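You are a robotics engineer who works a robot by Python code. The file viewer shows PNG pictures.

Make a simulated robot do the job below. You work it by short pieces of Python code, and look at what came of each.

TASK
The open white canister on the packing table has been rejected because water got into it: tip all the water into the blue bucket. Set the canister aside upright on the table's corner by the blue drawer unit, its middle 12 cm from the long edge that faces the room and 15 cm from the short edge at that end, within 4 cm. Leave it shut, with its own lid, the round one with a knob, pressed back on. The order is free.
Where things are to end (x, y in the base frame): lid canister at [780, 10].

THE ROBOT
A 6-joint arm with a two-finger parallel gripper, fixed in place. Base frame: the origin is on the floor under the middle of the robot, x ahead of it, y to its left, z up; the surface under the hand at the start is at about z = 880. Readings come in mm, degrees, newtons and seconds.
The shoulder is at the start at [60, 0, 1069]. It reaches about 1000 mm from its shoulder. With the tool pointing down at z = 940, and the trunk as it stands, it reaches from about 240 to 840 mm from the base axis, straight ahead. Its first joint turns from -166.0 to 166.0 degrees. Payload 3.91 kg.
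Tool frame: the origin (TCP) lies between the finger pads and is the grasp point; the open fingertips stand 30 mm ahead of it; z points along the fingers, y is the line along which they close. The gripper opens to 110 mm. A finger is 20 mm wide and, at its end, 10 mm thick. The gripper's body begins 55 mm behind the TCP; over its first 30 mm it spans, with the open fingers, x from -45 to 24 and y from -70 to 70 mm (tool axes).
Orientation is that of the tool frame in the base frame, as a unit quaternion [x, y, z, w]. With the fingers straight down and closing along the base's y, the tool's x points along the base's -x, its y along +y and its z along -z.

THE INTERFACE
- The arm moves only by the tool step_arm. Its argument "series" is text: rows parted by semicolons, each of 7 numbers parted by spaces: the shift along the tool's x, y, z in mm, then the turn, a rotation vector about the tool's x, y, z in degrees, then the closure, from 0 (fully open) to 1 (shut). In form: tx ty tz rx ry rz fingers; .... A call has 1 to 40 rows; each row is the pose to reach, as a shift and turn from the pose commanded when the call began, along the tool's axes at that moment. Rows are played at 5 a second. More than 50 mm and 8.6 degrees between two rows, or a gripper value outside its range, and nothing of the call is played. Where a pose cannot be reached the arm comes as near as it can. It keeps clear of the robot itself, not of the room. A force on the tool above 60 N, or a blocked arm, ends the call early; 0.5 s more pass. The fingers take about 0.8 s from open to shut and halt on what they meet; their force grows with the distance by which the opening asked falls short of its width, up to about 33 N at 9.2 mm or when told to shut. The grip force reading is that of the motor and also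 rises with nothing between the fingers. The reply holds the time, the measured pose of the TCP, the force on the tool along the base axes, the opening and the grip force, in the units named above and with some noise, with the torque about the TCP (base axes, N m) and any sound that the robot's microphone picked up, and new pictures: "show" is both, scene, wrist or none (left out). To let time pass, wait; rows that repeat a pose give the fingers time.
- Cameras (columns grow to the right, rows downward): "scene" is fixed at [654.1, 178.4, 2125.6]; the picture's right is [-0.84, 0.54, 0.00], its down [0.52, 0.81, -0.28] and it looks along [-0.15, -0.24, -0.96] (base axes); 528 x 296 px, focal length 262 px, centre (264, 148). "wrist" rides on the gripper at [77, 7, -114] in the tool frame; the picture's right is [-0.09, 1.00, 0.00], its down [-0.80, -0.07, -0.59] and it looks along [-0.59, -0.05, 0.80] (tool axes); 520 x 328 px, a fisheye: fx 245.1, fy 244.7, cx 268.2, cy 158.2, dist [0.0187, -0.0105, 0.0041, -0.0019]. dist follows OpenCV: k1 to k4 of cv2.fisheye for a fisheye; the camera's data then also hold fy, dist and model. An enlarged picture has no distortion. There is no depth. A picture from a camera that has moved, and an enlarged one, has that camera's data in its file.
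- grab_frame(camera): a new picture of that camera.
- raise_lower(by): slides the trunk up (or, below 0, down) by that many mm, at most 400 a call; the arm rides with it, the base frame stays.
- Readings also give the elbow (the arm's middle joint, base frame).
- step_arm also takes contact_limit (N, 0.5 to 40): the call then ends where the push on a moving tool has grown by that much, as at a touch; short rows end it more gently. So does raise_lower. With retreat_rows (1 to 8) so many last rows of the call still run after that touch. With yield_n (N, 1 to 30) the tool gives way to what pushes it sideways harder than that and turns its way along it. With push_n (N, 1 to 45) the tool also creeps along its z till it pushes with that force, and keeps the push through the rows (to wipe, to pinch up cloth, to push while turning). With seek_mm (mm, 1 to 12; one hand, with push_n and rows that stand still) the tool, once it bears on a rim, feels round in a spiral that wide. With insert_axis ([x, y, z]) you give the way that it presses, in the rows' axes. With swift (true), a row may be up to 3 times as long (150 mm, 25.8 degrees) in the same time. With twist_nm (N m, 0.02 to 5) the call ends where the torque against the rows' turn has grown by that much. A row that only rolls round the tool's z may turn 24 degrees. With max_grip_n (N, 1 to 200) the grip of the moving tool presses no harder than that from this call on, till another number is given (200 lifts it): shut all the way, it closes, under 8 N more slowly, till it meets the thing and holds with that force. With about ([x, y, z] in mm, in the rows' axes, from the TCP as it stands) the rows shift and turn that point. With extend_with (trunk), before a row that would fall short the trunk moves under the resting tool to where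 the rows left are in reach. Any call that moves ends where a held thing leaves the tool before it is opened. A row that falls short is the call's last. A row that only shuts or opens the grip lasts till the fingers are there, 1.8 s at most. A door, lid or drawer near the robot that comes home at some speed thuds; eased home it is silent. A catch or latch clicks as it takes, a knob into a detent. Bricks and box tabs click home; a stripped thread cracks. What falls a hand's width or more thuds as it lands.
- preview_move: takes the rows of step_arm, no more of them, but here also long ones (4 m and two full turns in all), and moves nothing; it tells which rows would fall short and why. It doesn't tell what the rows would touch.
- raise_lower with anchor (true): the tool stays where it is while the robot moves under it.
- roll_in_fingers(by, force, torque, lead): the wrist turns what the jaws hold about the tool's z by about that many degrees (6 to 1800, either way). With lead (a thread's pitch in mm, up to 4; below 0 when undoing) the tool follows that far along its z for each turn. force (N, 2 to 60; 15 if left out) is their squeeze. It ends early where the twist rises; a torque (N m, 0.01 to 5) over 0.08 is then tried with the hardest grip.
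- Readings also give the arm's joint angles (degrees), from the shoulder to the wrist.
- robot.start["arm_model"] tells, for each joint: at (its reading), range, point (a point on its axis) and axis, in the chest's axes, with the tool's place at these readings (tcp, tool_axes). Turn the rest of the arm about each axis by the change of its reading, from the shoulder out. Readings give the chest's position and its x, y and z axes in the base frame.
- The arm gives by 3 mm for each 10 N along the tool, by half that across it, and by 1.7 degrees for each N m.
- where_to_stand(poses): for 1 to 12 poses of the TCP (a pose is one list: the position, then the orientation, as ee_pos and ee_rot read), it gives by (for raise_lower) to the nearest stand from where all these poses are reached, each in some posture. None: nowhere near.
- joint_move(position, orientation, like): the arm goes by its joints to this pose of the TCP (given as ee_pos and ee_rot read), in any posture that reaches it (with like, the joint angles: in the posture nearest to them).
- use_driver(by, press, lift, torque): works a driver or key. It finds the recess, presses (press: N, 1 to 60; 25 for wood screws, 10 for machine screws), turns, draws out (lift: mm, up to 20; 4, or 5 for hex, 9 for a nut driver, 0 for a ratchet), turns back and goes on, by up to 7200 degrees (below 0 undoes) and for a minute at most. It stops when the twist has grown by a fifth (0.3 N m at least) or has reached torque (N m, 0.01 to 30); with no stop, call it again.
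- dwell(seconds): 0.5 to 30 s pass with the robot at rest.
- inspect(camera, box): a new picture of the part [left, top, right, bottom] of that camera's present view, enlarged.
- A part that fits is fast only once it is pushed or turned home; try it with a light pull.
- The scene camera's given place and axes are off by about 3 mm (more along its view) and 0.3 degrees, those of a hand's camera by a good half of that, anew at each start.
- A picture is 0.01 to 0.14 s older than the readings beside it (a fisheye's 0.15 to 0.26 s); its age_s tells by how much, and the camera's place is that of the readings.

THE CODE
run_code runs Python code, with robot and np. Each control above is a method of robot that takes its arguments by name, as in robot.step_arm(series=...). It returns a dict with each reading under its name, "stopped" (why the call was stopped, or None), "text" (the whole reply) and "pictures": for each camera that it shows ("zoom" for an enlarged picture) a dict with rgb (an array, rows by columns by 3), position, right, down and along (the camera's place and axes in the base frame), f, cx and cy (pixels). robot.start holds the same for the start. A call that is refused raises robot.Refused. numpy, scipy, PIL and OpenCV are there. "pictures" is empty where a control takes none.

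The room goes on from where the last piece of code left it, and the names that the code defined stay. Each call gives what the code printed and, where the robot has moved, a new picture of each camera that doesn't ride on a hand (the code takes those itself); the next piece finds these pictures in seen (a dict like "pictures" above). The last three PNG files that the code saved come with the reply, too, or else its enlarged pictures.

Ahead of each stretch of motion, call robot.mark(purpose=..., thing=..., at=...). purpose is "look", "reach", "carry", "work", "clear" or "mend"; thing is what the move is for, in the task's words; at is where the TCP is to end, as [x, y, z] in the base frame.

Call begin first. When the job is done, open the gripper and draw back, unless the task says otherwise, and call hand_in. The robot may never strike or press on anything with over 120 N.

Request:
begin()

```text
The code runs in /workdir/runs/start0.
time_s: 0.0
ee_pos: [271.5, -235.1, 1395.2]
ee_rot: [0.0, 1.0, 0.0, 0.0]
wrist_force: [0.3, 0.3, -1.3]
wrist_torque: [0.03, -0.02, -0.03]
grip_width: 110.0
grip_force: 0.2
joint angles: [36.0, 1.2, 0.0, 64.7, 0.0, 114.1, -36.1]
elbow: [25.9, 25.2, 1502.4]
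trunk travel left (down, up): [-484.0, 56.0]
chest position: [0.2, -0.5, 1067.9]
chest axes: [[1.0, 0.0004, 0.0001], [-0.0004, 1.0, 0.0004], [-0.0001, -0.0004, 1.0]]
at 0 s; pictures: scene
```

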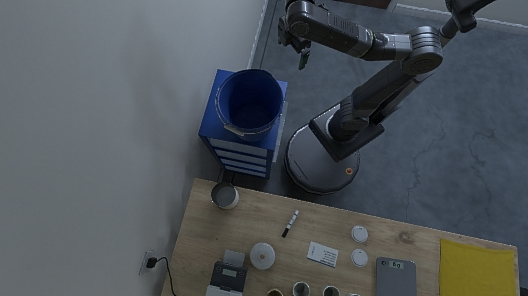

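```python
import numpy as np, cv2
from PIL import Image
print(robot.start.keys())
print(robot.start['arm_model'])
p=robot.start['pictures']
for k,v in p.items(): print(k,{a:b for a,b in v.items() if a!='rgb'})
r=robot.inspect(camera='scene',box=[150,160,390,296]); Image.fromarray(r['pictures']['zoom']['rgb']).save('a.png'); print(r['text'])
print({a:b for a,b in r['pictures']['zoom'].items() if a!='rgb'}, r['pictures']['zoom']['rgb'].shape)
r=robot.inspect(camera='scene',box=[170,50,330,220]); Image.fromarray(r['pictures']['zoom']['rgb']).save('b.png')
r=robot.grab_frame(camera='wrist'); Image.fromarray(r['pictures']['wrist']['rgb']).resize((1040,656),Image.LANCZOS).save('c.png')
print({a:b for a,b in r['pictures']['wrist'].items() if a!='rgb'})
```

```text
dict_keys(['stopped', 'text', 'time_s', 'ee_pos', 'ee_rot', 'wrist_force', 'wrist_torque', 'grip_width', 'grip_force', 'joint angles', 'elbow', 'trunk travel left (down, up)', 'chest position', 'chest axes', 'pictures', 'arm_model'])
{'at': [36.05, 1.24, 0.0, 64.68, 0.0, 114.08, -36.06], 'range': [[-164.0, 164.0], [-84.0, 118.0], [0.0, 0.0], [2.0, 152.0], [-164.0, 164.0], [-115.0, 115.0], [-172.0, 172.0]], 'point': [[60.1, 0.4, -179.9], [60.1, 0.5, 0.1], [62.4, -1.1, 129.1], [27.2, 24.6, 431.1], [128.8, -49.3, 432.5], [271.2, -233.4, 532.4], [271.2, -233.5, 462.4]], 'axis': [[-0.0001, -0.0004, -1.0], [0.5885, 0.8085, -0.0004], [0.0, 0.0, 0.0], [0.5885, 0.8085, -0.0004], [0.7382, -0.5371, 0.4081], [0.5885, 0.8085, -0.0004], [-0.0001, -0.0004, -1.0]], 'slides': [False, False, False, False, False, False, False], 'tcp': [271.2, -233.5, 327.4], 'tool_axes': [[-1.0, -0.0002, 0.0001], [-0.0002, 1.0, -0.0004], [-0.0001, -0.0004, -1.0]]}
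scene {'position': array([ 654.1,  178.4, 2125.6]), 'right': array([-0.8405,  0.5418,  0.    ]), 'down': array([ 0.5196,  0.806 , -0.2835]), 'along': array([-0.1536, -0.2383, -0.959 ]), 'f': 262.3, 'cx': 264.0, 'cy': 148.0, 'age_s': 0.065}
wrist {'position': array([ 193.5, -226.9, 1509.5]), 'right': array([ 8.660e-02,  9.963e-01, -4.000e-04]), 'down': array([ 0.801 , -0.0694,  0.5946]), 'along': array([ 0.5924, -0.0518, -0.804 ]), 'f': 245.1, 'cx': 268.2, 'cy': 158.2, 'fy': 244.7, 'dist': array([ 0.0187, -0.0105,  0.0041, -0.0019]), 'model': 'fisheye', 'age_s': 0.169}
2.18 times; it has an f, cx and cy of its own
{'position': array([ 654.1,  178.4, 2125.6]), 'right': array([-0.8405,  0.5418,  0.    ]), 'down': array([ 0.5196,  0.806 , -0.2835]), 'along': array([-0.1536, -0.2383, -0.959 ]), 'f': 570.8, 'cx': 250.9, 'cy': -26.1, 'age_s': 0.065} (296, 528, 3)
{'position': array([ 193.5, -226.9, 1509.5]), 'right': array([ 8.660e-02,  9.963e-01, -4.000e-04]), 'down': array([ 0.801 , -0.0694,  0.5946]), 'along': array([ 0.5924, -0.0518, -0.804 ]), 'f': 245.1, 'cx': 268.2, 'cy': 158.2, 'fy': 244.7, 'dist': array([ 0.0187, -0.0105,  0.0041, -0.0019]), 'model': 'fisheye', 'age_s': 0.169}
at 0 s; pictures: a.png, b.png, c.png
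```

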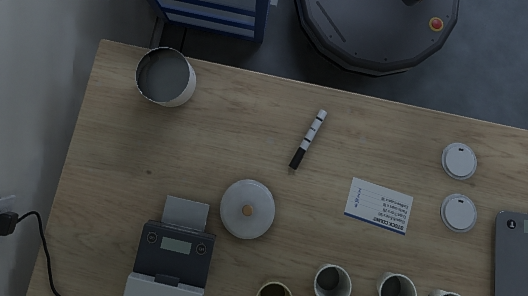

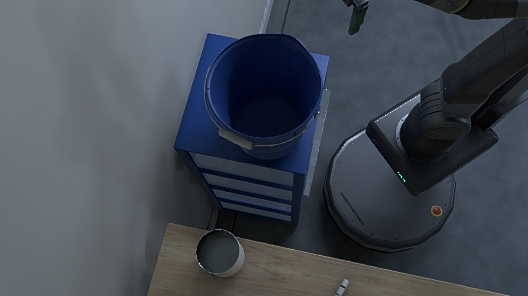

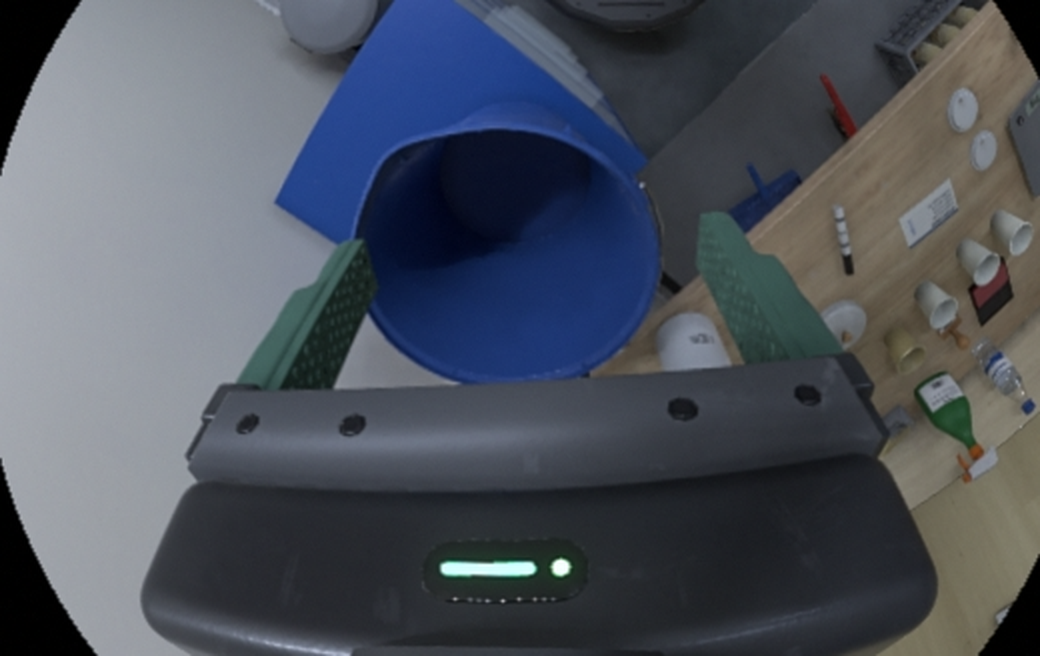

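```python
from scipy.spatial.transform import Rotation as R
def ray(c,u,v):
    if c.get('model')=='fisheye':
        K=np.array([[c['f'],0,c['cx']],[0,c['fy'],c['cy']],[0,0,1.]])
        xd=(u-c['cx'])/c['f']; yd=(v-c['cy'])/c['fy']; td=np.hypot(xd,yd); t=td; k=c['dist']
        for _ in range(20): t=td/(1+k[0]*t**2+k[1]*t**4+k[2]*t**6+k[3]*t**8)
        d=np.array([xd/td*np.sin(t),yd/td*np.sin(t),np.cos(t)])
    else:
        d=np.array([(u-c['cx'])/c['f'],(v-c['cy'])/c['f'],1])
    d=d[0]*c['right']+d[1]*c['down']+d[2]*c['along']
    return d/np.linalg.norm(d)
def atz(c,u,v,z):
    d=ray(c,u,v); return c['position']+d*(z-c['position'][2])/d[2]
def proj(c,P):
    P=np.atleast_2d(np.array(P,float))-c['position']
    x=P@c['right'];y=P@c['down'];z=P@c['along']
    if c.get('model')=='fisheye':
        r=np.hypot(x,y);t=np.arctan2(r,z);k=c['dist'];td=t*(1+k[0]*t**2+k[1]*t**4+k[2]*t**6+k[3]*t**8)
        return np.c_[c['cx']+c['f']*td*x/r,c['cy']+c['fy']*td*y/r]
    return np.c_[c['cx']+c['f']*x/z,c['cy']+c['f']*y/z]
def tri(obs):
    A=np.zeros((3,3));b=np.zeros(3)
    for c,u,v in obs:
        d=ray(c,u,v);M=np.eye(3)-np.outer(d,d);A+=M;b+=M@c['position']
    P=np.linalg.solve(A,b)
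    return P,[np.linalg.norm(np.cross(P-c['position'],ray(c,u,v))) for c,u,v in obs]
def zoom(cam,box,name=None,s=2):
    z=robot.inspect(camera=cam,box=box)['pictures']['zoom']
    if name: 
        im=Image.fromarray(z['rgb']); im.resize((im.width*s,im.height*s),Image.BICUBIC).save(name)
    return z
S0=robot.grab_frame(camera='scene')['pictures']['scene']
W0=robot.grab_frame(camera='wrist')['pictures']['wrist']
Zs_can=zoom('scene',[181,170,269,220],'a.png')
Zs_lid=zoom('scene',[218,231,306,281],'b.png')
Zw_can=zoom('wrist',[300,130,450,210],'c.png')
```

```text
at 0 s; pictures: a.png, b.png, c.png
```

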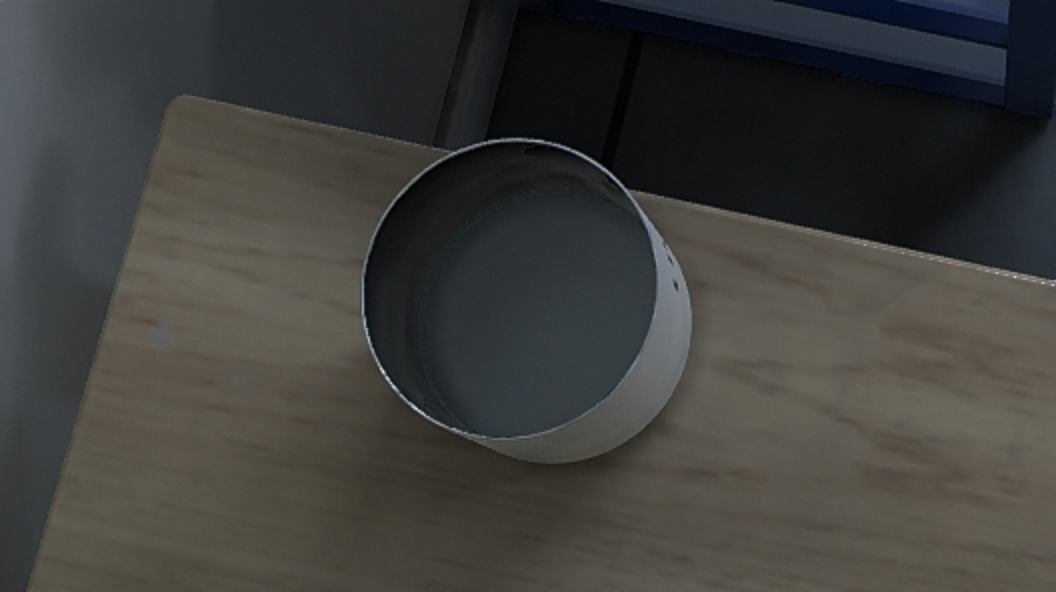

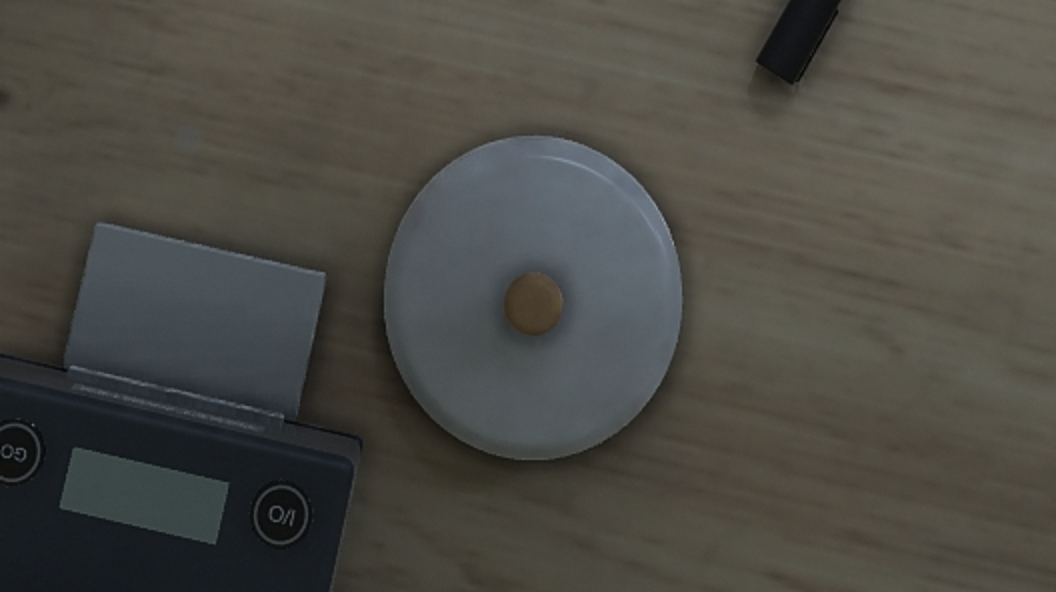

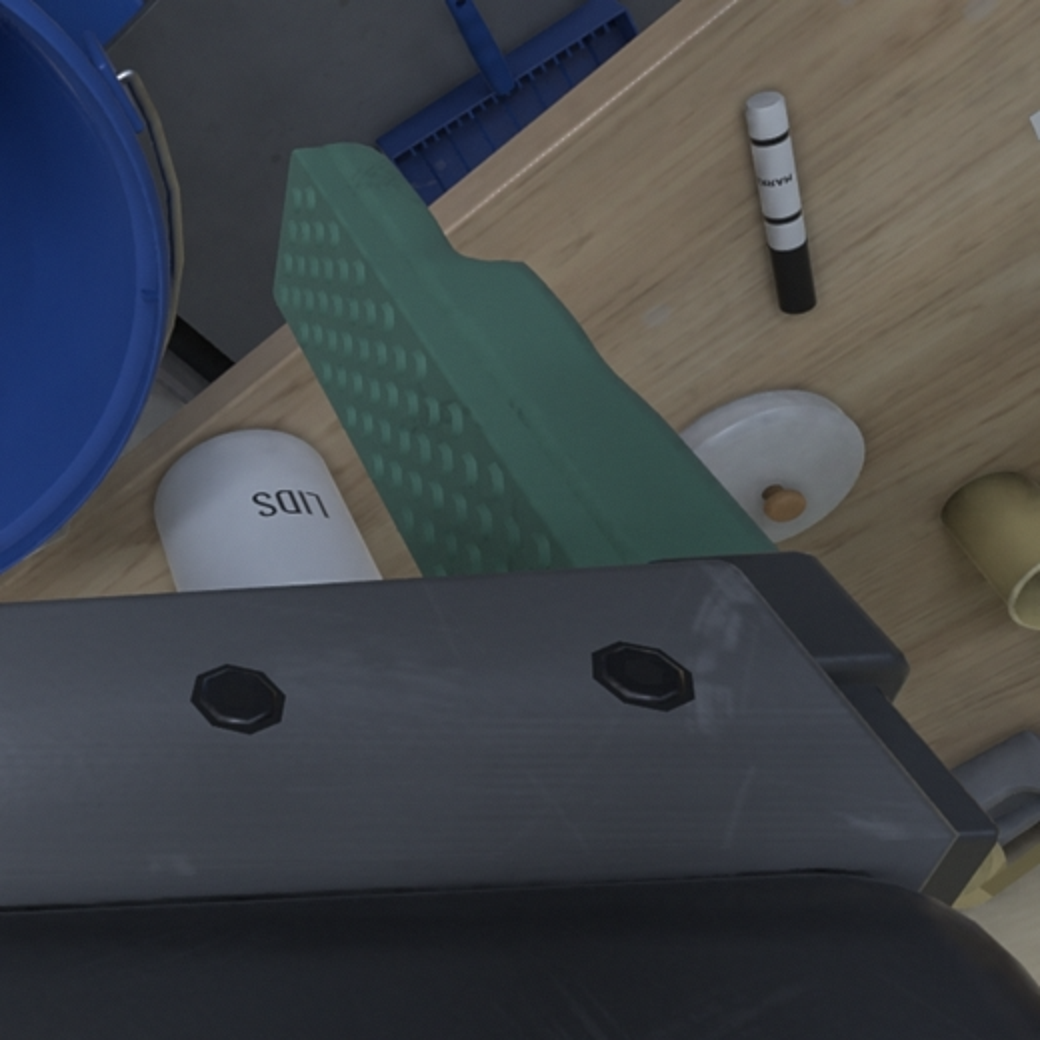

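```python
def h(u,v,s=2): return ((u+.5)/s-.5,(v+.5)/s-.5)
print('knob',tri([(Zs_lid,*h(533,303)),(Zw_can,*h(785,505))]))
print('marker',tri([(Zs_lid,*h(778,72)),(Zw_can,*h(797,306))]))
Zs_card=zoom('scene',[295,220,383,270],'a.png')
Zw_card=zoom('wrist',[430,30,520,130],'b.png')
Zs_b=zoom('scene',[185,60,325,150],'c.png')
```

```text
knob (array([726.84297324, 283.85618637, 917.49171683]), [np.float64(3.018483778322355), np.float64(3.0184837783223415)])
marker (array([607.54298714, 267.63597747, 888.31875373]), [np.float64(2.244145277233985), np.float64(2.244145277233762)])
at 0 s; pictures: a.png, b.png, c.png
```

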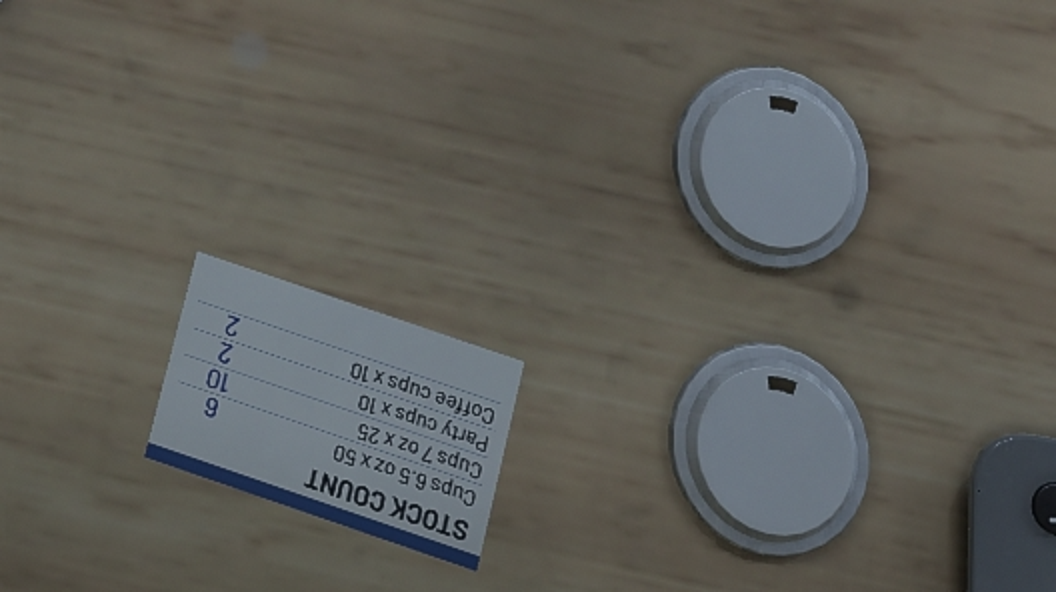

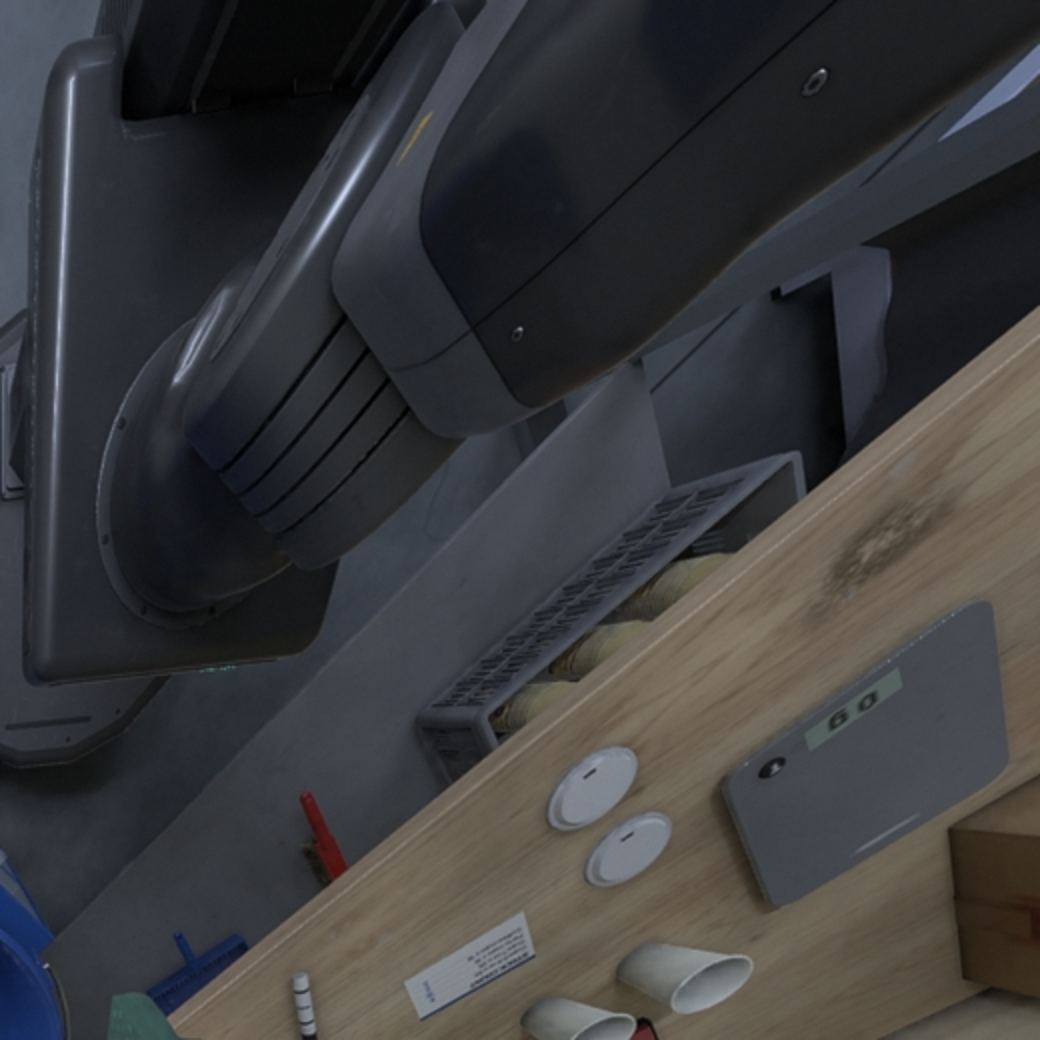

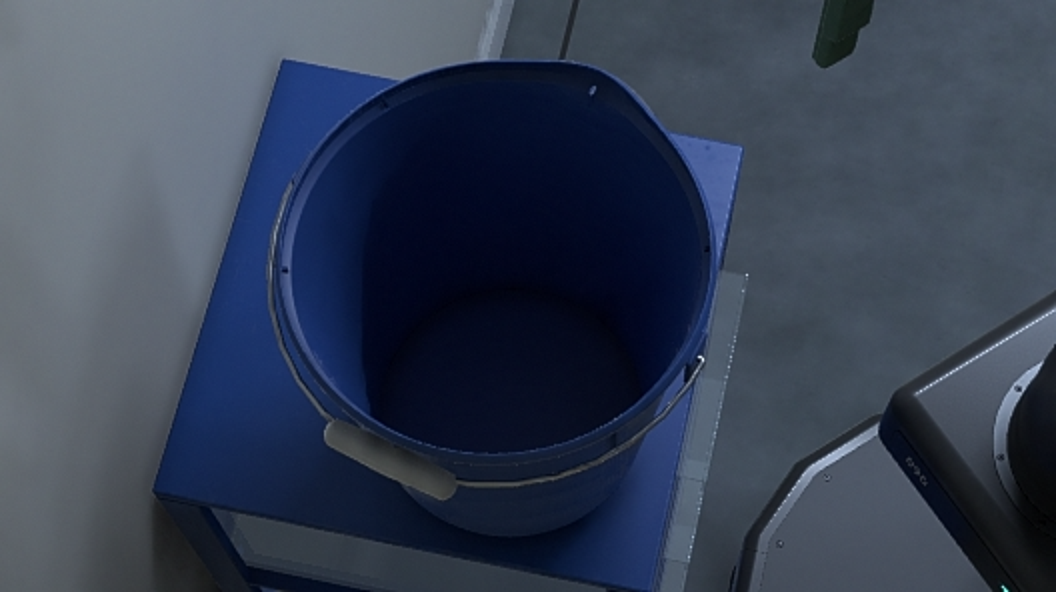

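```python
for a,b in [((197,252),(404,983)),((524,362),(523,912)),((478,571),(536,955)),((145,456),(420,1020)),((783,104),(589,774)),((782,384),(627,838))]:
    print(tri([(Zs_card,*h(*a)),(Zw_card,*h(*b))]))
print('bail',tri([(Zs_b,*h(701,358)),(Zw_can,*h(126,73))]))
print('drawer corner',tri([(Zs_b,*h(282,59)),(W0,*h(276,203))]))
from scipy.optimize import least_squares
def fitcirc(P):
    P=np.array(P)[:,:2];A=np.c_[2*P,np.ones(len(P))];s=np.linalg.lstsq(A,(P**2).sum(1),rcond=None)[0]
    r=np.sqrt(s[2]+s[0]**2+s[1]**2);return s[:2],r,np.std(np.linalg.norm(P-s[:2],axis=1))
bs=[(278,270),(300,175),(380,93),(712,230),(690,350),(600,432),(500,453),(400,440),(320,375)]
bw=[(662,250),(650,300),(600,362),(520,382),(440,372),(385,330),(635,185),(590,145)]
for z in [1080,1100,1120,1140,1160,1180]:
    print(z,fitcirc([atz(Zs_b,*h(*p),z) for p in bs]),fitcirc([atz(W0,*h(*p),z) for p in bw]))
rim=[(363,295),(380,222),(440,160),(520,138),(600,165),(645,218),(658,280),(640,355),(580,416),(500,438),(430,418),(380,365)]
for z in [980,1000,1020,1040]:
    print(z,fitcirc([atz(Zs_can,*h(*p),z) for p in rim]))
bot=[(692,320),(680,380),(640,432),(600,455),(550,463),(500,455)]
botw=[(156,500),(175,462),(210,438),(255,429),(295,437),(320,458)]
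for z in [870,880,890]:
    print(z,fitcirc([atz(Zs_can,*h(*p),z) for p in bot]),fitcirc([atz(Zw_can,*h(*p),z) for p in botw]))
print('table',[atz(Zs_can,*h(*p),880) for p in [(172,93),(1050,281),(30,585)]], atz(S0,515,248,880))
lid=[(385,297),(533,135),(682,297),(533,460),(428,184),(638,184),(638,411),(428,411)]
print(fitcirc([atz(Zs_lid,*h(*p),890) for p in lid]))
```

```text
(array([510.69876853, 351.53429856, 879.9372315 ]), [np.float64(3.674992077810469), np.float64(3.674992077810242)])
(array([430.4174354 , 449.06198345, 881.66035084]), [np.float64(3.7231857799419075), np.float64(3.723185779941818)])
(array([487.70524246, 498.278168  , 878.81790987]), [np.float64(4.257018275623583), np.float64(4.257018275623437)])
(array([568.73014302, 399.81903344, 876.78380019]), [np.float64(3.5842292811583936), np.float64(3.5842292811581866)])
(array([292.02241708, 427.81201037, 888.49498164]), [np.float64(4.213568445139387), np.float64(4.213568445139532)])
(array([355.90969259, 505.01321744, 890.32513757]), [np.float64(3.752881389958748), np.float64(3.75288138995886)])
bail (array([ 351.61474596, -152.23353419, 1119.71582205]), [np.float64(3.7702291494750706), np.float64(3.770229149474956)])
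drawer corner (array([ 419.74759196, -658.17903575,  855.92386507]), [np.float64(2.235667070210817), np.float64(2.235667070210599)])
1080 (array([ 413.87313362, -306.86037872]), np.float64(146.0254219177493), np.float64(1.0604147879372385)) (array([ 452.10401521, -282.36213802]), np.float64(159.55012543740523), np.float64(2.4962609921126826))
1100 (array([ 418.46813871, -297.57842809]), np.float64(143.23228071810084), np.float64(1.0401314140286275)) (array([ 440.06191904, -279.77950063]), np.float64(152.12055032978373), np.float64(2.38002066651806))
1120 (array([ 423.06314381, -288.29647747]), np.float64(140.43913951845107), np.float64(1.0198480401200287)) (array([ 428.01982287, -277.19686324]), np.float64(144.69097522216825), np.float64(2.2637803409232626))
1140 (array([ 427.6581489 , -279.01452684]), np.float64(137.64599831880005), np.float64(0.9995646662114291)) (array([ 415.97772671, -274.61422584]), np.float64(137.26140011456087), np.float64(2.147540015328203))
1160 (array([ 432.253154  , -269.73257622]), np.float64(134.85285711915077), np.float64(0.9792812923028428)) (array([ 403.93563054, -272.03158845]), np.float64(129.83182500696196), np.float64(2.0312996897329163))
1180 (array([ 436.84815909, -260.45062559]), np.float64(132.05971591950134), np.float64(0.9589979183942401)) (array([ 391.89353437, -269.44895106]), np.float64(122.40224989937234), np.float64(1.9150593641373481))
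980 (array([730.88601079, -26.38060506]), np.float64(54.1882838805924), np.float64(0.1980787000537363))
1000 (array([729.54547289, -22.80552467]), np.float64(53.24225937150384), np.float64(0.19462062218932283))
1020 (array([728.20493499, -19.23044427]), np.float64(52.296234862428925), np.float64(0.19116254432480978))
1040 (array([726.8643971 , -15.65536388]), np.float64(51.35021035334816), np.float64(0.18770446646010128))
870 (array([730.6475481 , -22.93149987]), np.float64(54.39668402920722), np.float64(0.2557737777799727)) (array([730.92845902, -15.24157245]), np.float64(52.629514786499776), np.float64(0.212883785118068))
880 (array([730.03789894, -21.32803141]), np.float64(53.963451438974595), np.float64(0.253736713605261)) (array([722.52457382, -18.55132113]), np.float64(51.80653566553453), np.float64(0.20955487526476552))
890 (array([729.42824979, -19.72456295]), np.float64(53.53021884875124), np.float64(0.25169964943045914)) (array([714.12068861, -21.8610698 ]), np.float64(50.983556544553856), np.float64(0.20622596541147964))
table [array([ 813.6232915 , -185.36780389,  880.        ]), array([556.20773469,  70.33468134, 880.        ]), array([951.88398103, -45.86043039, 880.        ])] [-232.80743719  864.11671653  880.        ]
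(array([729.09144749, 281.81383572]), np.float64(55.2334298313777), np.float64(0.38382764209274534))
at 0 s; pictures: none, as the robot has not moved
```

```python
def avgzoom(cam,box,n=6):
    zs=[robot.inspect(camera=cam,box=box)['pictures']['zoom'] for _ in range(n)]
    z=dict(zs[0]); z['rgb']=np.mean([a['rgb'].astype(float) for a in zs],0); return z
Zc=avgzoom('scene',[181,170,269,220])
im=np.clip((Zc['rgb']/140)**0.7*255,0,255).astype(np.uint8)[50:250,160:370]
Image.fromarray(im).resize((1050,1000),Image.BICUBIC).save('a.png')
Zw2=zoom('wrist',[305,125,391,211],'b.png')
print({a:b for a,b in Zc.items() if a!='rgb'})
```

```text
{'position': array([ 654.1,  178.4, 2125.6]), 'right': array([-0.8405,  0.5418,  0.    ]), 'down': array([ 0.5196,  0.806 , -0.2835]), 'along': array([-0.1536, -0.2383, -0.959 ]), 'f': 1552.6, 'cx': 494.9, 'cy': -130.2, 'age_s': 0.065}
at 0 s; pictures: a.png, b.png
```

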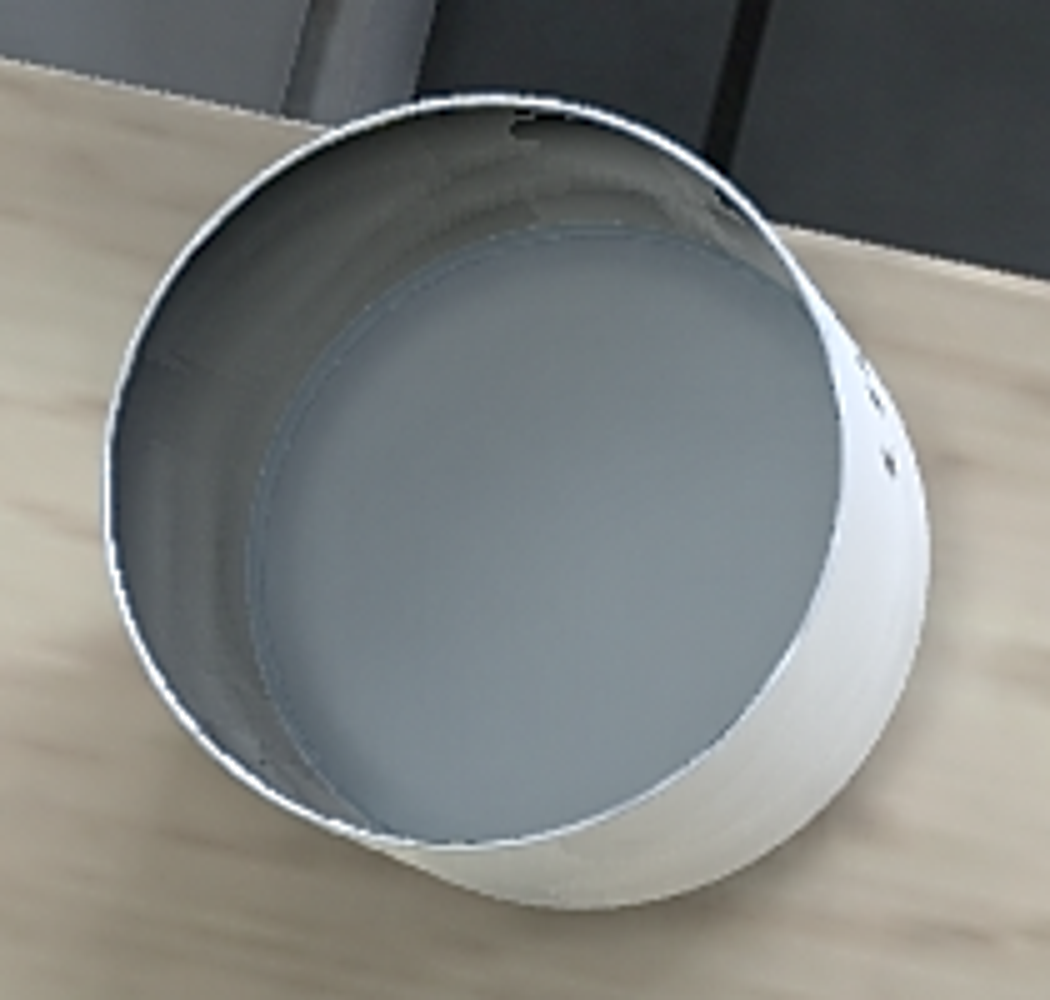

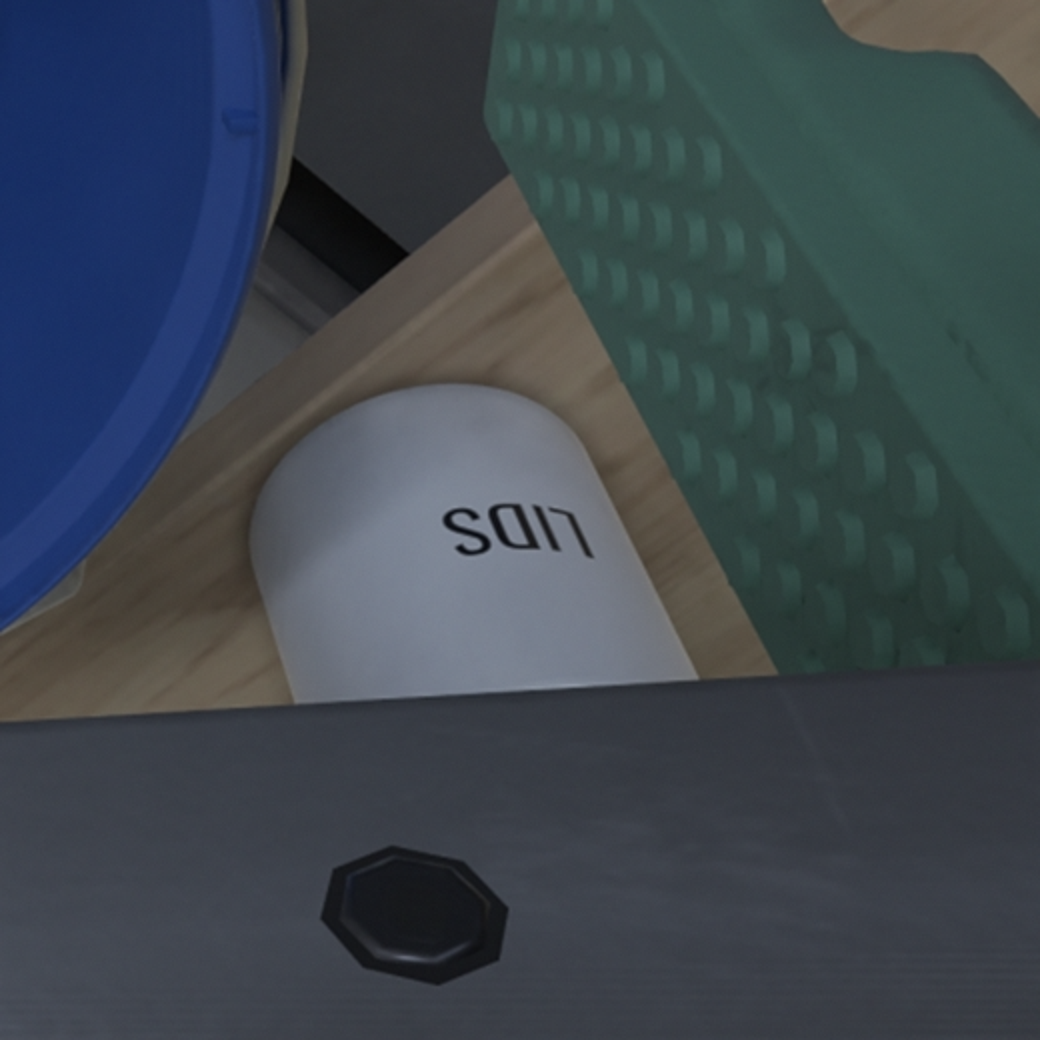

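```python
def g(u,v): return ((u+.5)/5-.5+160,(v+.5)/5-.5+50)
rim=[(102,490),(130,340),(215,208),(330,128),(500,92),(650,124),(765,216),(846,450),(800,655),(650,797),(450,851),(250,790),(140,665)]
bot=[(931,560),(910,690),(850,788),(750,868),(585,909),(470,889)]
wat=[(249,560),(280,420),(370,300),(480,238),(600,220),(270,700)]
for zt in [876,880]:
    def f(x):
        return [np.linalg.norm(atz(Zc,*g(*p),x[3])[:2]-x[:2])-x[2] for p in rim]+[np.linalg.norm(atz(Zc,*g(*p),zt+2)[:2]-x[:2])-x[2] for p in bot]+[np.linalg.norm(atz(Zc,*g(*p),x[4])[:2]-x[:2])-x[2]+1.5 for p in wat]
    s=least_squares(f,[730,-20,52,1010,900]);print(s.x,np.round(s.fun,1))
# silhouette in wrist view
def az(c,p): d=ray(c,*h(*p)); return np.degrees(np.arctan2(d[1],d[0]))
print([az(Zw2,p) for p in [(294,700),(262,595),(697,675),(600,480)]], np.hypot(729-193.5,-21+226.9))
bw=[(250,530),(270,470),(320,424),(380,394),(450,383),(520,396),(560,420)]
for z in [872,876,880]: print(z,fitcirc([atz(Zw2,*h(*p),z) for p in bw]))
M=robot.start['arm_model']
def fk(q,chest=np.array([0.2,-0.5,1067.9]),allp=False):
    Rm=np.eye(3);t=np.zeros(3);pts=[]
    for i in range(7):
        p=np.array(M['point'][i]);pts.append(Rm@p+t+chest)
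        a=np.array(M['axis'][i])
        if np.linalg.norm(a)<.5: continue
        Ri=R.from_rotvec(a/np.linalg.norm(a)*np.radians(q[i]-M['at'][i])).as_matrix()
        t=t+Rm@(p-Ri@p);Rm=Rm@Ri
    P=Rm@np.array(M['tcp'])+t+chest;Ro=Rm@np.array(M['tool_axes']).T
    return (P,Ro,pts) if allp else (P,Ro)
idx=[0,1,3,4,5,6]
def ik(P,Ro,q0,chest=np.array([0.2,-0.5,1067.9])):
    def f(x):
        q=np.zeros(7);q[idx]=x;p,r=fk(q,chest)
        return np.r_[p-P,300*R.from_matrix(r@Ro.T).as_rotvec()]
    s=least_squares(f,np.array(q0,float)[idx],method='lm');q=np.zeros(7);q[idx]=s.x;return q,np.linalg.norm(s.fun)
def side(yaw,pitch,up=True):
    y,p=np.radians([yaw,pitch]);z=np.array([np.cos(y)*np.cos(p),np.sin(y)*np.cos(p),-np.sin(p)])
    x=np.array([np.cos(y)*np.sin(p),np.sin(y)*np.sin(p),np.cos(p)])*(1 if up else -1)
    return np.c_[x,np.cross(z,x),z]
np.set_printoptions(precision=1,suppress=True,linewidth=150)
for yaw in [0,-15,-30,-45]:
  for pitch in [0,15]:
    print(yaw,pitch,ik(np.array([722,-20,950.]),side(yaw,pitch),[0,40,0,110,0,-60,170]))
```

```text
[ 729.27349165  -20.79925336   53.52440001 1011.15390135  898.83057544] [-0.7 -0.4  0.1  0.1  0.2  0.7  0.3 -0.6  0.5 -0.4 -0.2  0.3  0.1 -0.8
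  0.2  0.3  0.2 -0.1  0.1 -0.2  0.1  0.2 -0.1 -0.5  0.6]
[ 729.0325696   -20.16069337   53.35290387 1014.7260796   902.78899473] [-0.7 -0.4  0.1  0.1  0.2  0.7  0.3 -0.6  0.5 -0.4 -0.2  0.3  0.1 -0.8
  0.2  0.3  0.2 -0.1  0.1 -0.2  0.1  0.2 -0.1 -0.5  0.6]
[np.float64(16.1281068750573), np.float64(16.144144406800137), np.float64(26.84174248769129), np.float64(26.846794036118233)] 573.7203674265016
872 (array([730.43228432, -15.8861302 ]), np.float64(53.27639721925871), np.float64(0.2548367717549845))
876 (array([727.06329743, -17.21013879]), np.float64(52.94211394258581), np.float64(0.253237795932207))
880 (array([723.69431055, -18.53414739]), np.float64(52.60783066592176), np.float64(0.25163882010944183))
0 0 (array([ -5.7,  63.7,   0. ,  93.1,   6.1, -67. , 177.6]), np.float64(5.734585877989666e-13))
0 15 (array([ -5.5,  56.9,   0. ,  93.6,   7.5, -45.6, 176.2]), np.float64(5.500309980564109e-13))
-15 0 (array([-11.1,  63.4,   0. ,  88.2,  29.1, -64.7, 166.6]), np.float64(1.9122534694828104e-13))
-15 15 (array([-10.2,  56.5,   0. ,  87.9,  36.3, -44. , 159.1]), np.float64(5.813899822361603e-13))
-30 0 (array([-14.5,  63.9,   0. ,  81. ,  50.3, -65.8, 153.8]), np.float64(3.558310499225935e-13))
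-30 15 (array([-12.7,  57.3,   0. ,  80.8,  61.6, -48.2, 142.5]), np.float64(4.19230506216692e-13))
-45 0 (array([-16.2,  65.6,   0. ,  72.2,  67.9, -71.1, 141.5]), np.float64(3.6998651163674886e-13))
-45 15 (array([-14.1,  59.5,   0. ,  72.7,  80.4, -57.2, 130.8]), np.float64(4.948444377779528e-13))
at 0 s; pictures: none, as the robot has not moved
```

```python
R0=R.from_quat([0,1,0,0]).as_matrix()
cmd={'P':np.array(robot.start['ee_pos'],float),'R':R0.copy(),'g':0.0}
def rows(poses):
    out=[]
    for P,Ro,gc in poses:
        t=cmd['R'].T@(np.array(P)-cmd['P']);rv=np.degrees(R.from_matrix(cmd['R'].T@Ro).as_rotvec())
        out.append(' '.join('%.2f'%v for v in np.r_[t,rv])+' %.3f'%gc)
    return '; '.join(out)
def play(poses,**kw):
    r=robot.step_arm(series=rows(poses),**kw)
    if r['stopped'] is None:
        cmd['P']=np.array(poses[-1][0],float);cmd['R']=poses[-1][1];cmd['g']=poses[-1][2]
    else:
        cmd['P']=np.array(r['ee_pos'],float);cmd['R']=R.from_quat(r['ee_rot']).as_matrix()
    print(r['text']);return r
def bez(C,s):
    C=[np.array(c,float) for c in C]
    while len(C)>1: C=[a*(1-s)+b*s for a,b in zip(C[:-1],C[1:])]
    return C[0]
def ease(t): t=np.clip(t,0,1); return t*t*(3-2*t)
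def tilt(th): return R.from_euler('x',-th,degrees=True).as_matrix()@R0
LIP=np.array([0,105.5,-25.])
q=np.array([10,20,0,70,0,90,-10.])
for th,lz in [(0,1300),(20,1290),(40,1265),(55,1235),(70,1195),(80,1175),(90,1165),(100,1175),(112,1195)]:
    Ro=tilt(th);P=np.array([423,-285,lz])-Ro@LIP
    q,e=ik(P,Ro,q);print(th,P,q,round(e,2),'wrist',P-205*Ro[:,2])
print('wall foot',atz(S0,268,0,100),atz(S0,247,68,100))
print(ik(np.array([784,-45,1030.]),R0,[10,50,0,40,0,90,-10.]), ik(np.array([727,283,960.]),R0,[-20,50,0,40,0,90,20.]),ik(np.array([784,8,1090.]),R0,[-20,50,0,40,0,90,20.]))
N=20
C=[cmd['P'],[520,-150,1330],[727,-73,1230],[727,-73,1085]]
ap=[(bez(C,ease(i/N)),R0,0.6*ease(i/N*1.2)) for i in range(1,N+1)]
print(max(np.linalg.norm(a[0]-b[0]) for a,b in zip(ap[1:],ap)))
print(robot.preview_move(series=rows(ap))['text'])
```

```text
0 [ 423.  -390.5 1275. ] [ 40.1  29.1   0.   51.1   0.   99.8 -40.1] 0.0 wrist [ 423.  -390.5 1480. ]
20 [ 423.  -392.7 1302.6] [ 34.3  22.8   0.   60.5 -16.4  85.4 -34.6] 0.0 wrist [ 423.  -322.6 1495.2]
40 [ 423.  -381.9 1313.7] [ 27.8  17.    0.   74.9 -36.9  71.  -20.8] 0.0 wrist [ 423.  -250.1 1470.7]
55 [ 423.  -366.  1307.1] [ 23.7  14.5   0.   87.8 -56.8  63.6  -3.3] 0.0 wrist [ 423.  -198.1 1424.7]
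70 [ 423.  -344.6 1285.6] [ 21.   14.8   0.  100.4 -79.3  63.2  18.9] 0.0 wrist [ 423.  -151.9 1355.7]
80 [ 423.  -327.9 1274.6] [ 19.5  16.5   0.  106.6 -92.1  68.2  31.8] 0.0 wrist [ 423.  -126.1 1310.2]
90 [ 423.  -310.  1270.5] [  18.2   18.9    0.   111.  -101.9   76.1   41.4] 0.0 wrist [ 423.  -105.  1270.5]
100 [ 423.  -291.3 1283.2] [  17.1   20.6    0.   113.1 -109.1   84.8   46.1] 0.0 wrist [ 423.   -89.4 1247.6]
112 [ 423.  -268.7 1302.2] [  16.8   22.6    0.   114.6 -116.9   95.3   49.2] 0.0 wrist [ 423.   -78.6 1225.4]
wall foot [ -511.  -1557.6   100. ] [   56.1 -1027.    100. ]
(array([-1.6, 64. ,  0. , 28.6,  0. , 87.4,  1.6]), np.float64(5.250435518225114e-13)) (array([-28.2,  67.1,   0. ,  33.6,   0. ,  79.3,  28.2]), np.float64(2.827744485815326e-13)) (array([-5.8, 62.3,  0. , 22.4,  0. , 95.2,  5.8]), np.float64(4.106092303565995e-13))
49.58746045123323
every row is in reach
at 0 s; pictures: scene
```

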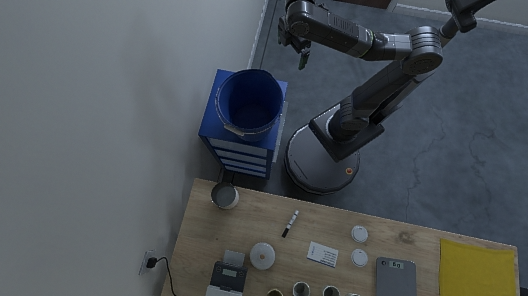

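```python
N=22
ap=[(bez(C,ease(i/N)),R0,0.6*ease(i/N*1.2)) for i in range(1,N+1)]
robot.mark(purpose='reach',thing='white canister',at=[727,-73,988])
r=play(ap,show='wrist')
W1=robot.grab_frame(camera='wrist')['pictures']['wrist']
Image.fromarray(W1['rgb']).resize((1040,656),Image.LANCZOS).save('a.png')
Z1=zoom('wrist',[220,20,420,220],'b.png')
```

```text
time_s: 5.3
ee_pos: [726.4, -71.8, 1085.9]
ee_rot: [0.002, 1.0, 0.001, -0.002]
wrist_force: [0.1, 0.2, 0.0]
wrist_torque: [-0.02, 0.03, 0.03]
grip_width: 44.0
grip_force: 0.1
joint angles: [0.7, 52.5, 0.0, 42.0, 0.2, 85.6, -0.5]
elbow: [369.6, -1.6, 1370.4]
joints allow a turn about the tool's z of: [170.0, -170.0]
trunk travel left (down, up): [-484.0, 56.0]
chest position: [2.5, -0.4, 1068.8]
chest axes: [[1.0, 0.0, -0.0018], [0.0, 1.0, 0.0001], [0.0018, -0.0001, 1.0]]
at 5 s; pictures: scene, a.png, b.png
```

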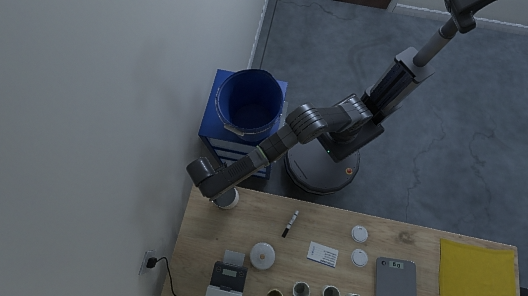

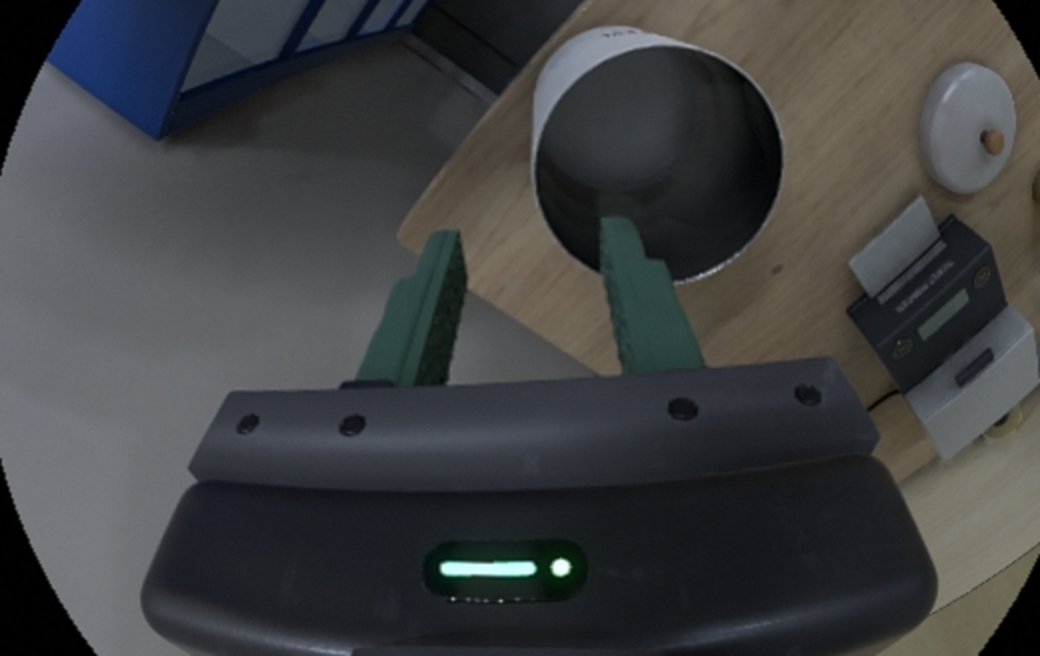

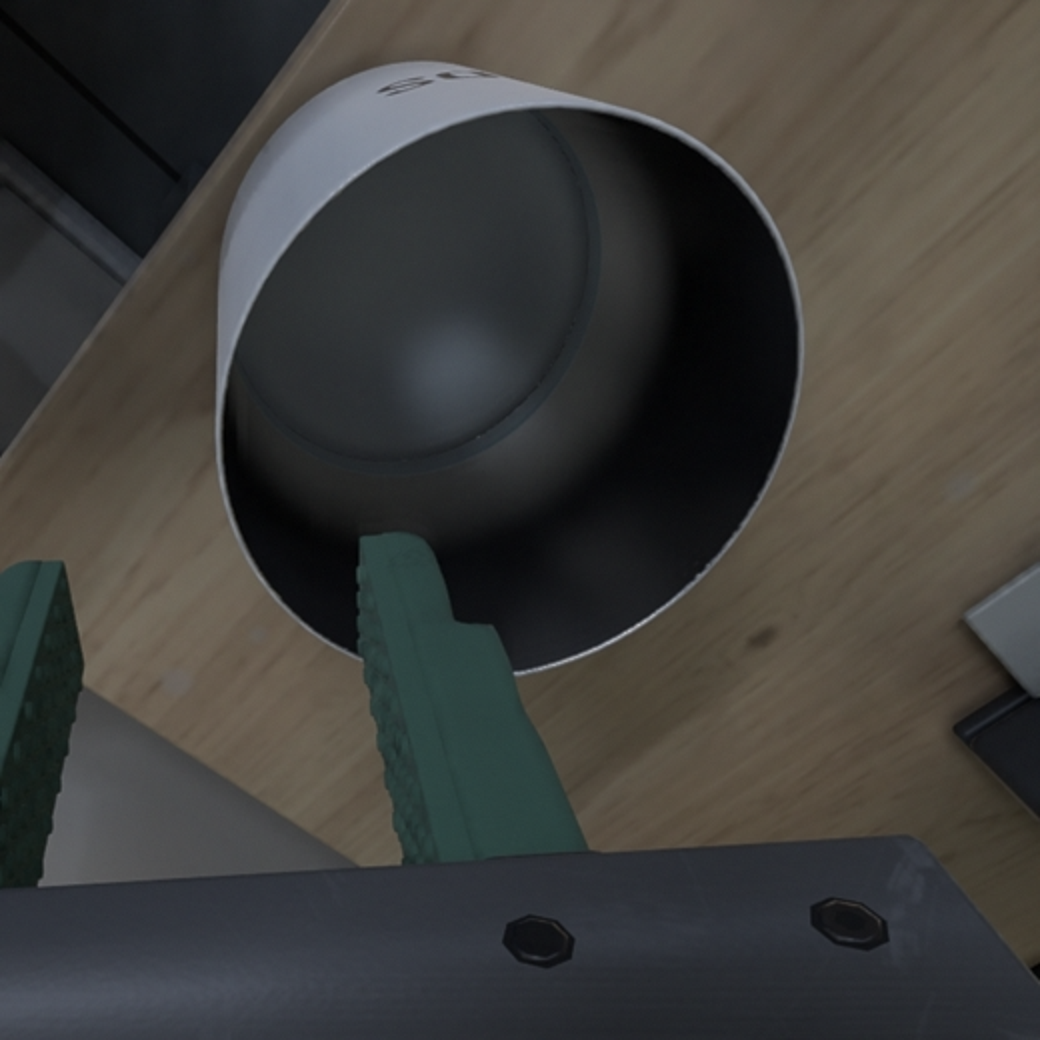

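```python
rim1=[(216,425),(232,530),(285,610),(350,654),(520,676),(620,640),(720,560),(780,460),(804,340),(780,232),(710,149),(620,107),(420,137),(320,206)]
bot1=[(222,250),(245,180),(290,117),(350,75),(410,61)]
wat1=[(601,250),(585,330),(530,415),(460,462),(390,475),(310,457),(575,155)]
for z in [1005,1010,1015,1020]: print(z,fitcirc([atz(Z1,*h(*p),z) for p in rim1]))
for z in [875,880,885]: print(z,fitcirc([atz(Z1,*h(*p),z) for p in bot1]))
for z in [890,900,910]: print(z,fitcirc([atz(Z1,*h(*p),z) for p in wat1]))
print('edges',[atz(Z1,*h(*p),879) for p in [(350,0),(0,480),(85,686),(360,866)]])
print('finger tips',atz(Z1,*h(361,537),1056),atz(Z1,*h(64,562),1056))
Z1l=zoom('wrist',[450,25,520,105],'b.png')
```

```text
1005 (array([724.3, -17.1]), np.float64(56.20570045247203), np.float64(0.24803144922877085))
1010 (array([722.4, -18.4]), np.float64(54.76008058486058), np.float64(0.24165203952600545))
1015 (array([720.5, -19.6]), np.float64(53.314460717243016), np.float64(0.23527262982336136))
1020 (array([718.6, -20.9]), np.float64(51.86884084963262), np.float64(0.2288932201207357))
875 (array([721.7, -17.9]), np.float64(54.64827008602859), np.float64(0.16701850356352668))
880 (array([720.6, -18.6]), np.float64(53.80597245830434), np.float64(0.16444423562947713))
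885 (array([719.5, -19.4]), np.float64(52.9636748305912), np.float64(0.16186996769534115))
890 (array([722.4, -18.8]), np.float64(54.10574979157772), np.float64(0.20482235472528773))
900 (array([720.1, -20.3]), np.float64(52.35701838397154), np.float64(0.19820236911313494))
910 (array([717.8, -21.8]), np.float64(50.608286975093876), np.float64(0.19158238350461385))
edges [array([652.6, -32.7, 879. ]), array([ 770. , -150.8,  879. ]), array([ 853., -137.,  879.]), array([956.4, -34.4, 879. ])]
finger tips [ 718.1  -50.6 1056. ] [ 718.   -96.9 1056. ]
at 5 s; pictures: b.png
```

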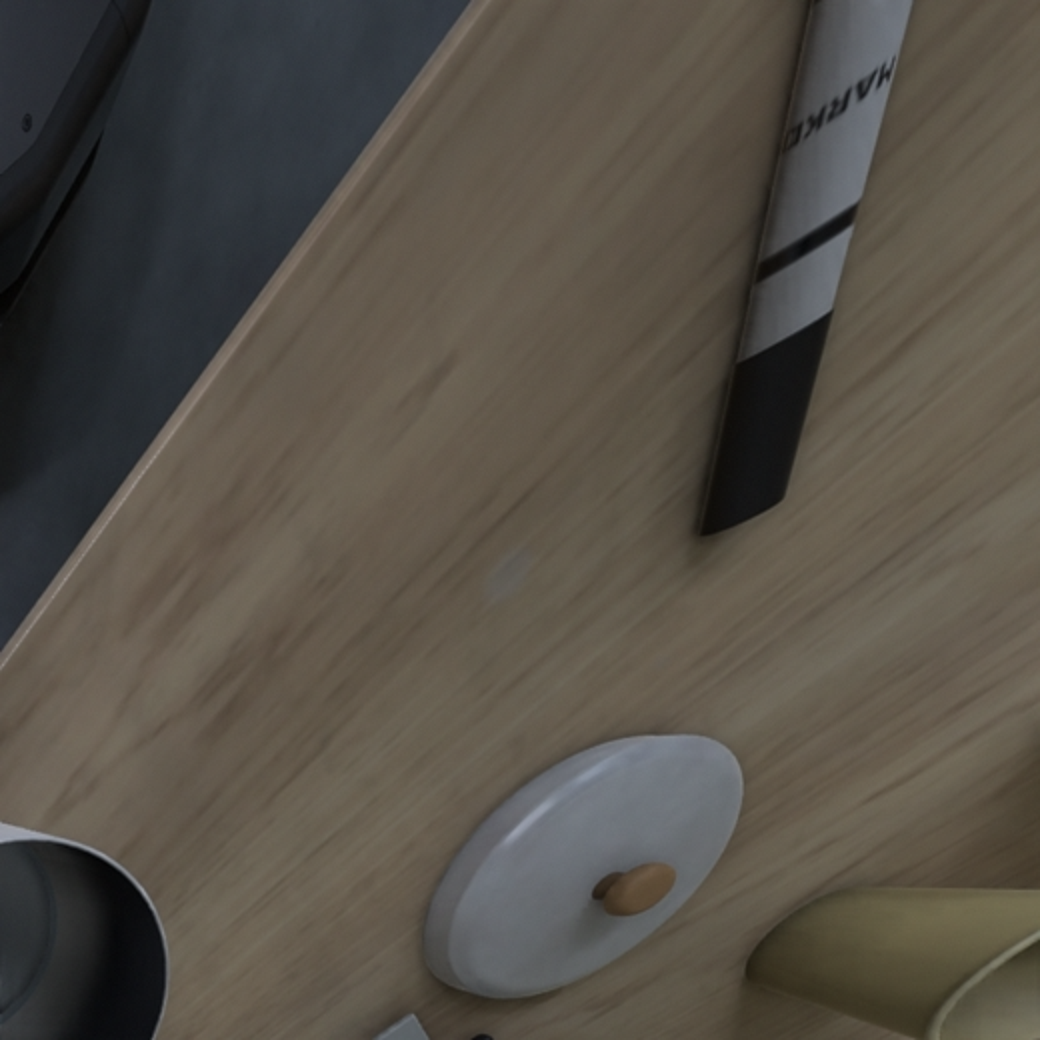

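```python
G=np.array([720.5,-71,990.])
C=[cmd['P'],[720.5,-71,1060],G]
ps=[(bez(C,ease(i/7)),R0,0.6+0.2*ease((i-2)/5)) for i in range(1,8)]+[(G,R0,0.9),(G,R0,1.0)]
robot.mark(purpose='reach',thing='white canister',at=G.tolist())
r=play(ps)
W2=robot.grab_frame(camera='wrist')['pictures']['wrist']
Image.fromarray(W2['rgb']).resize((1040,656),Image.LANCZOS).save('a.png')
```

```text
time_s: 8.1
ee_pos: [719.3, -70.4, 989.3]
ee_rot: [-0.003, 1.0, 0.0, -0.001]
wrist_force: [0.6, 0.1, -0.4]
mean force: [0.11, 0.05, 0.1]
wrist_torque: [0.0, -0.1, -0.01]
grip_width: 4.9
grip_force: 32.7
joint angles: [0.4, 56.0, 0.0, 51.0, 0.0, 72.9, -0.6]
elbow: [389.0, -2.8, 1350.5]
joints allow a turn about the tool's z of: [170.0, -170.0]
trunk travel left (down, up): [-484.0, 56.0]
chest position: [2.6, -0.4, 1068.8]
chest axes: [[1.0, 0.0, -0.002], [0.0, 1.0, 0.0001], [0.002, -0.0001, 1.0]]
at 8 s; pictures: scene, a.png
```

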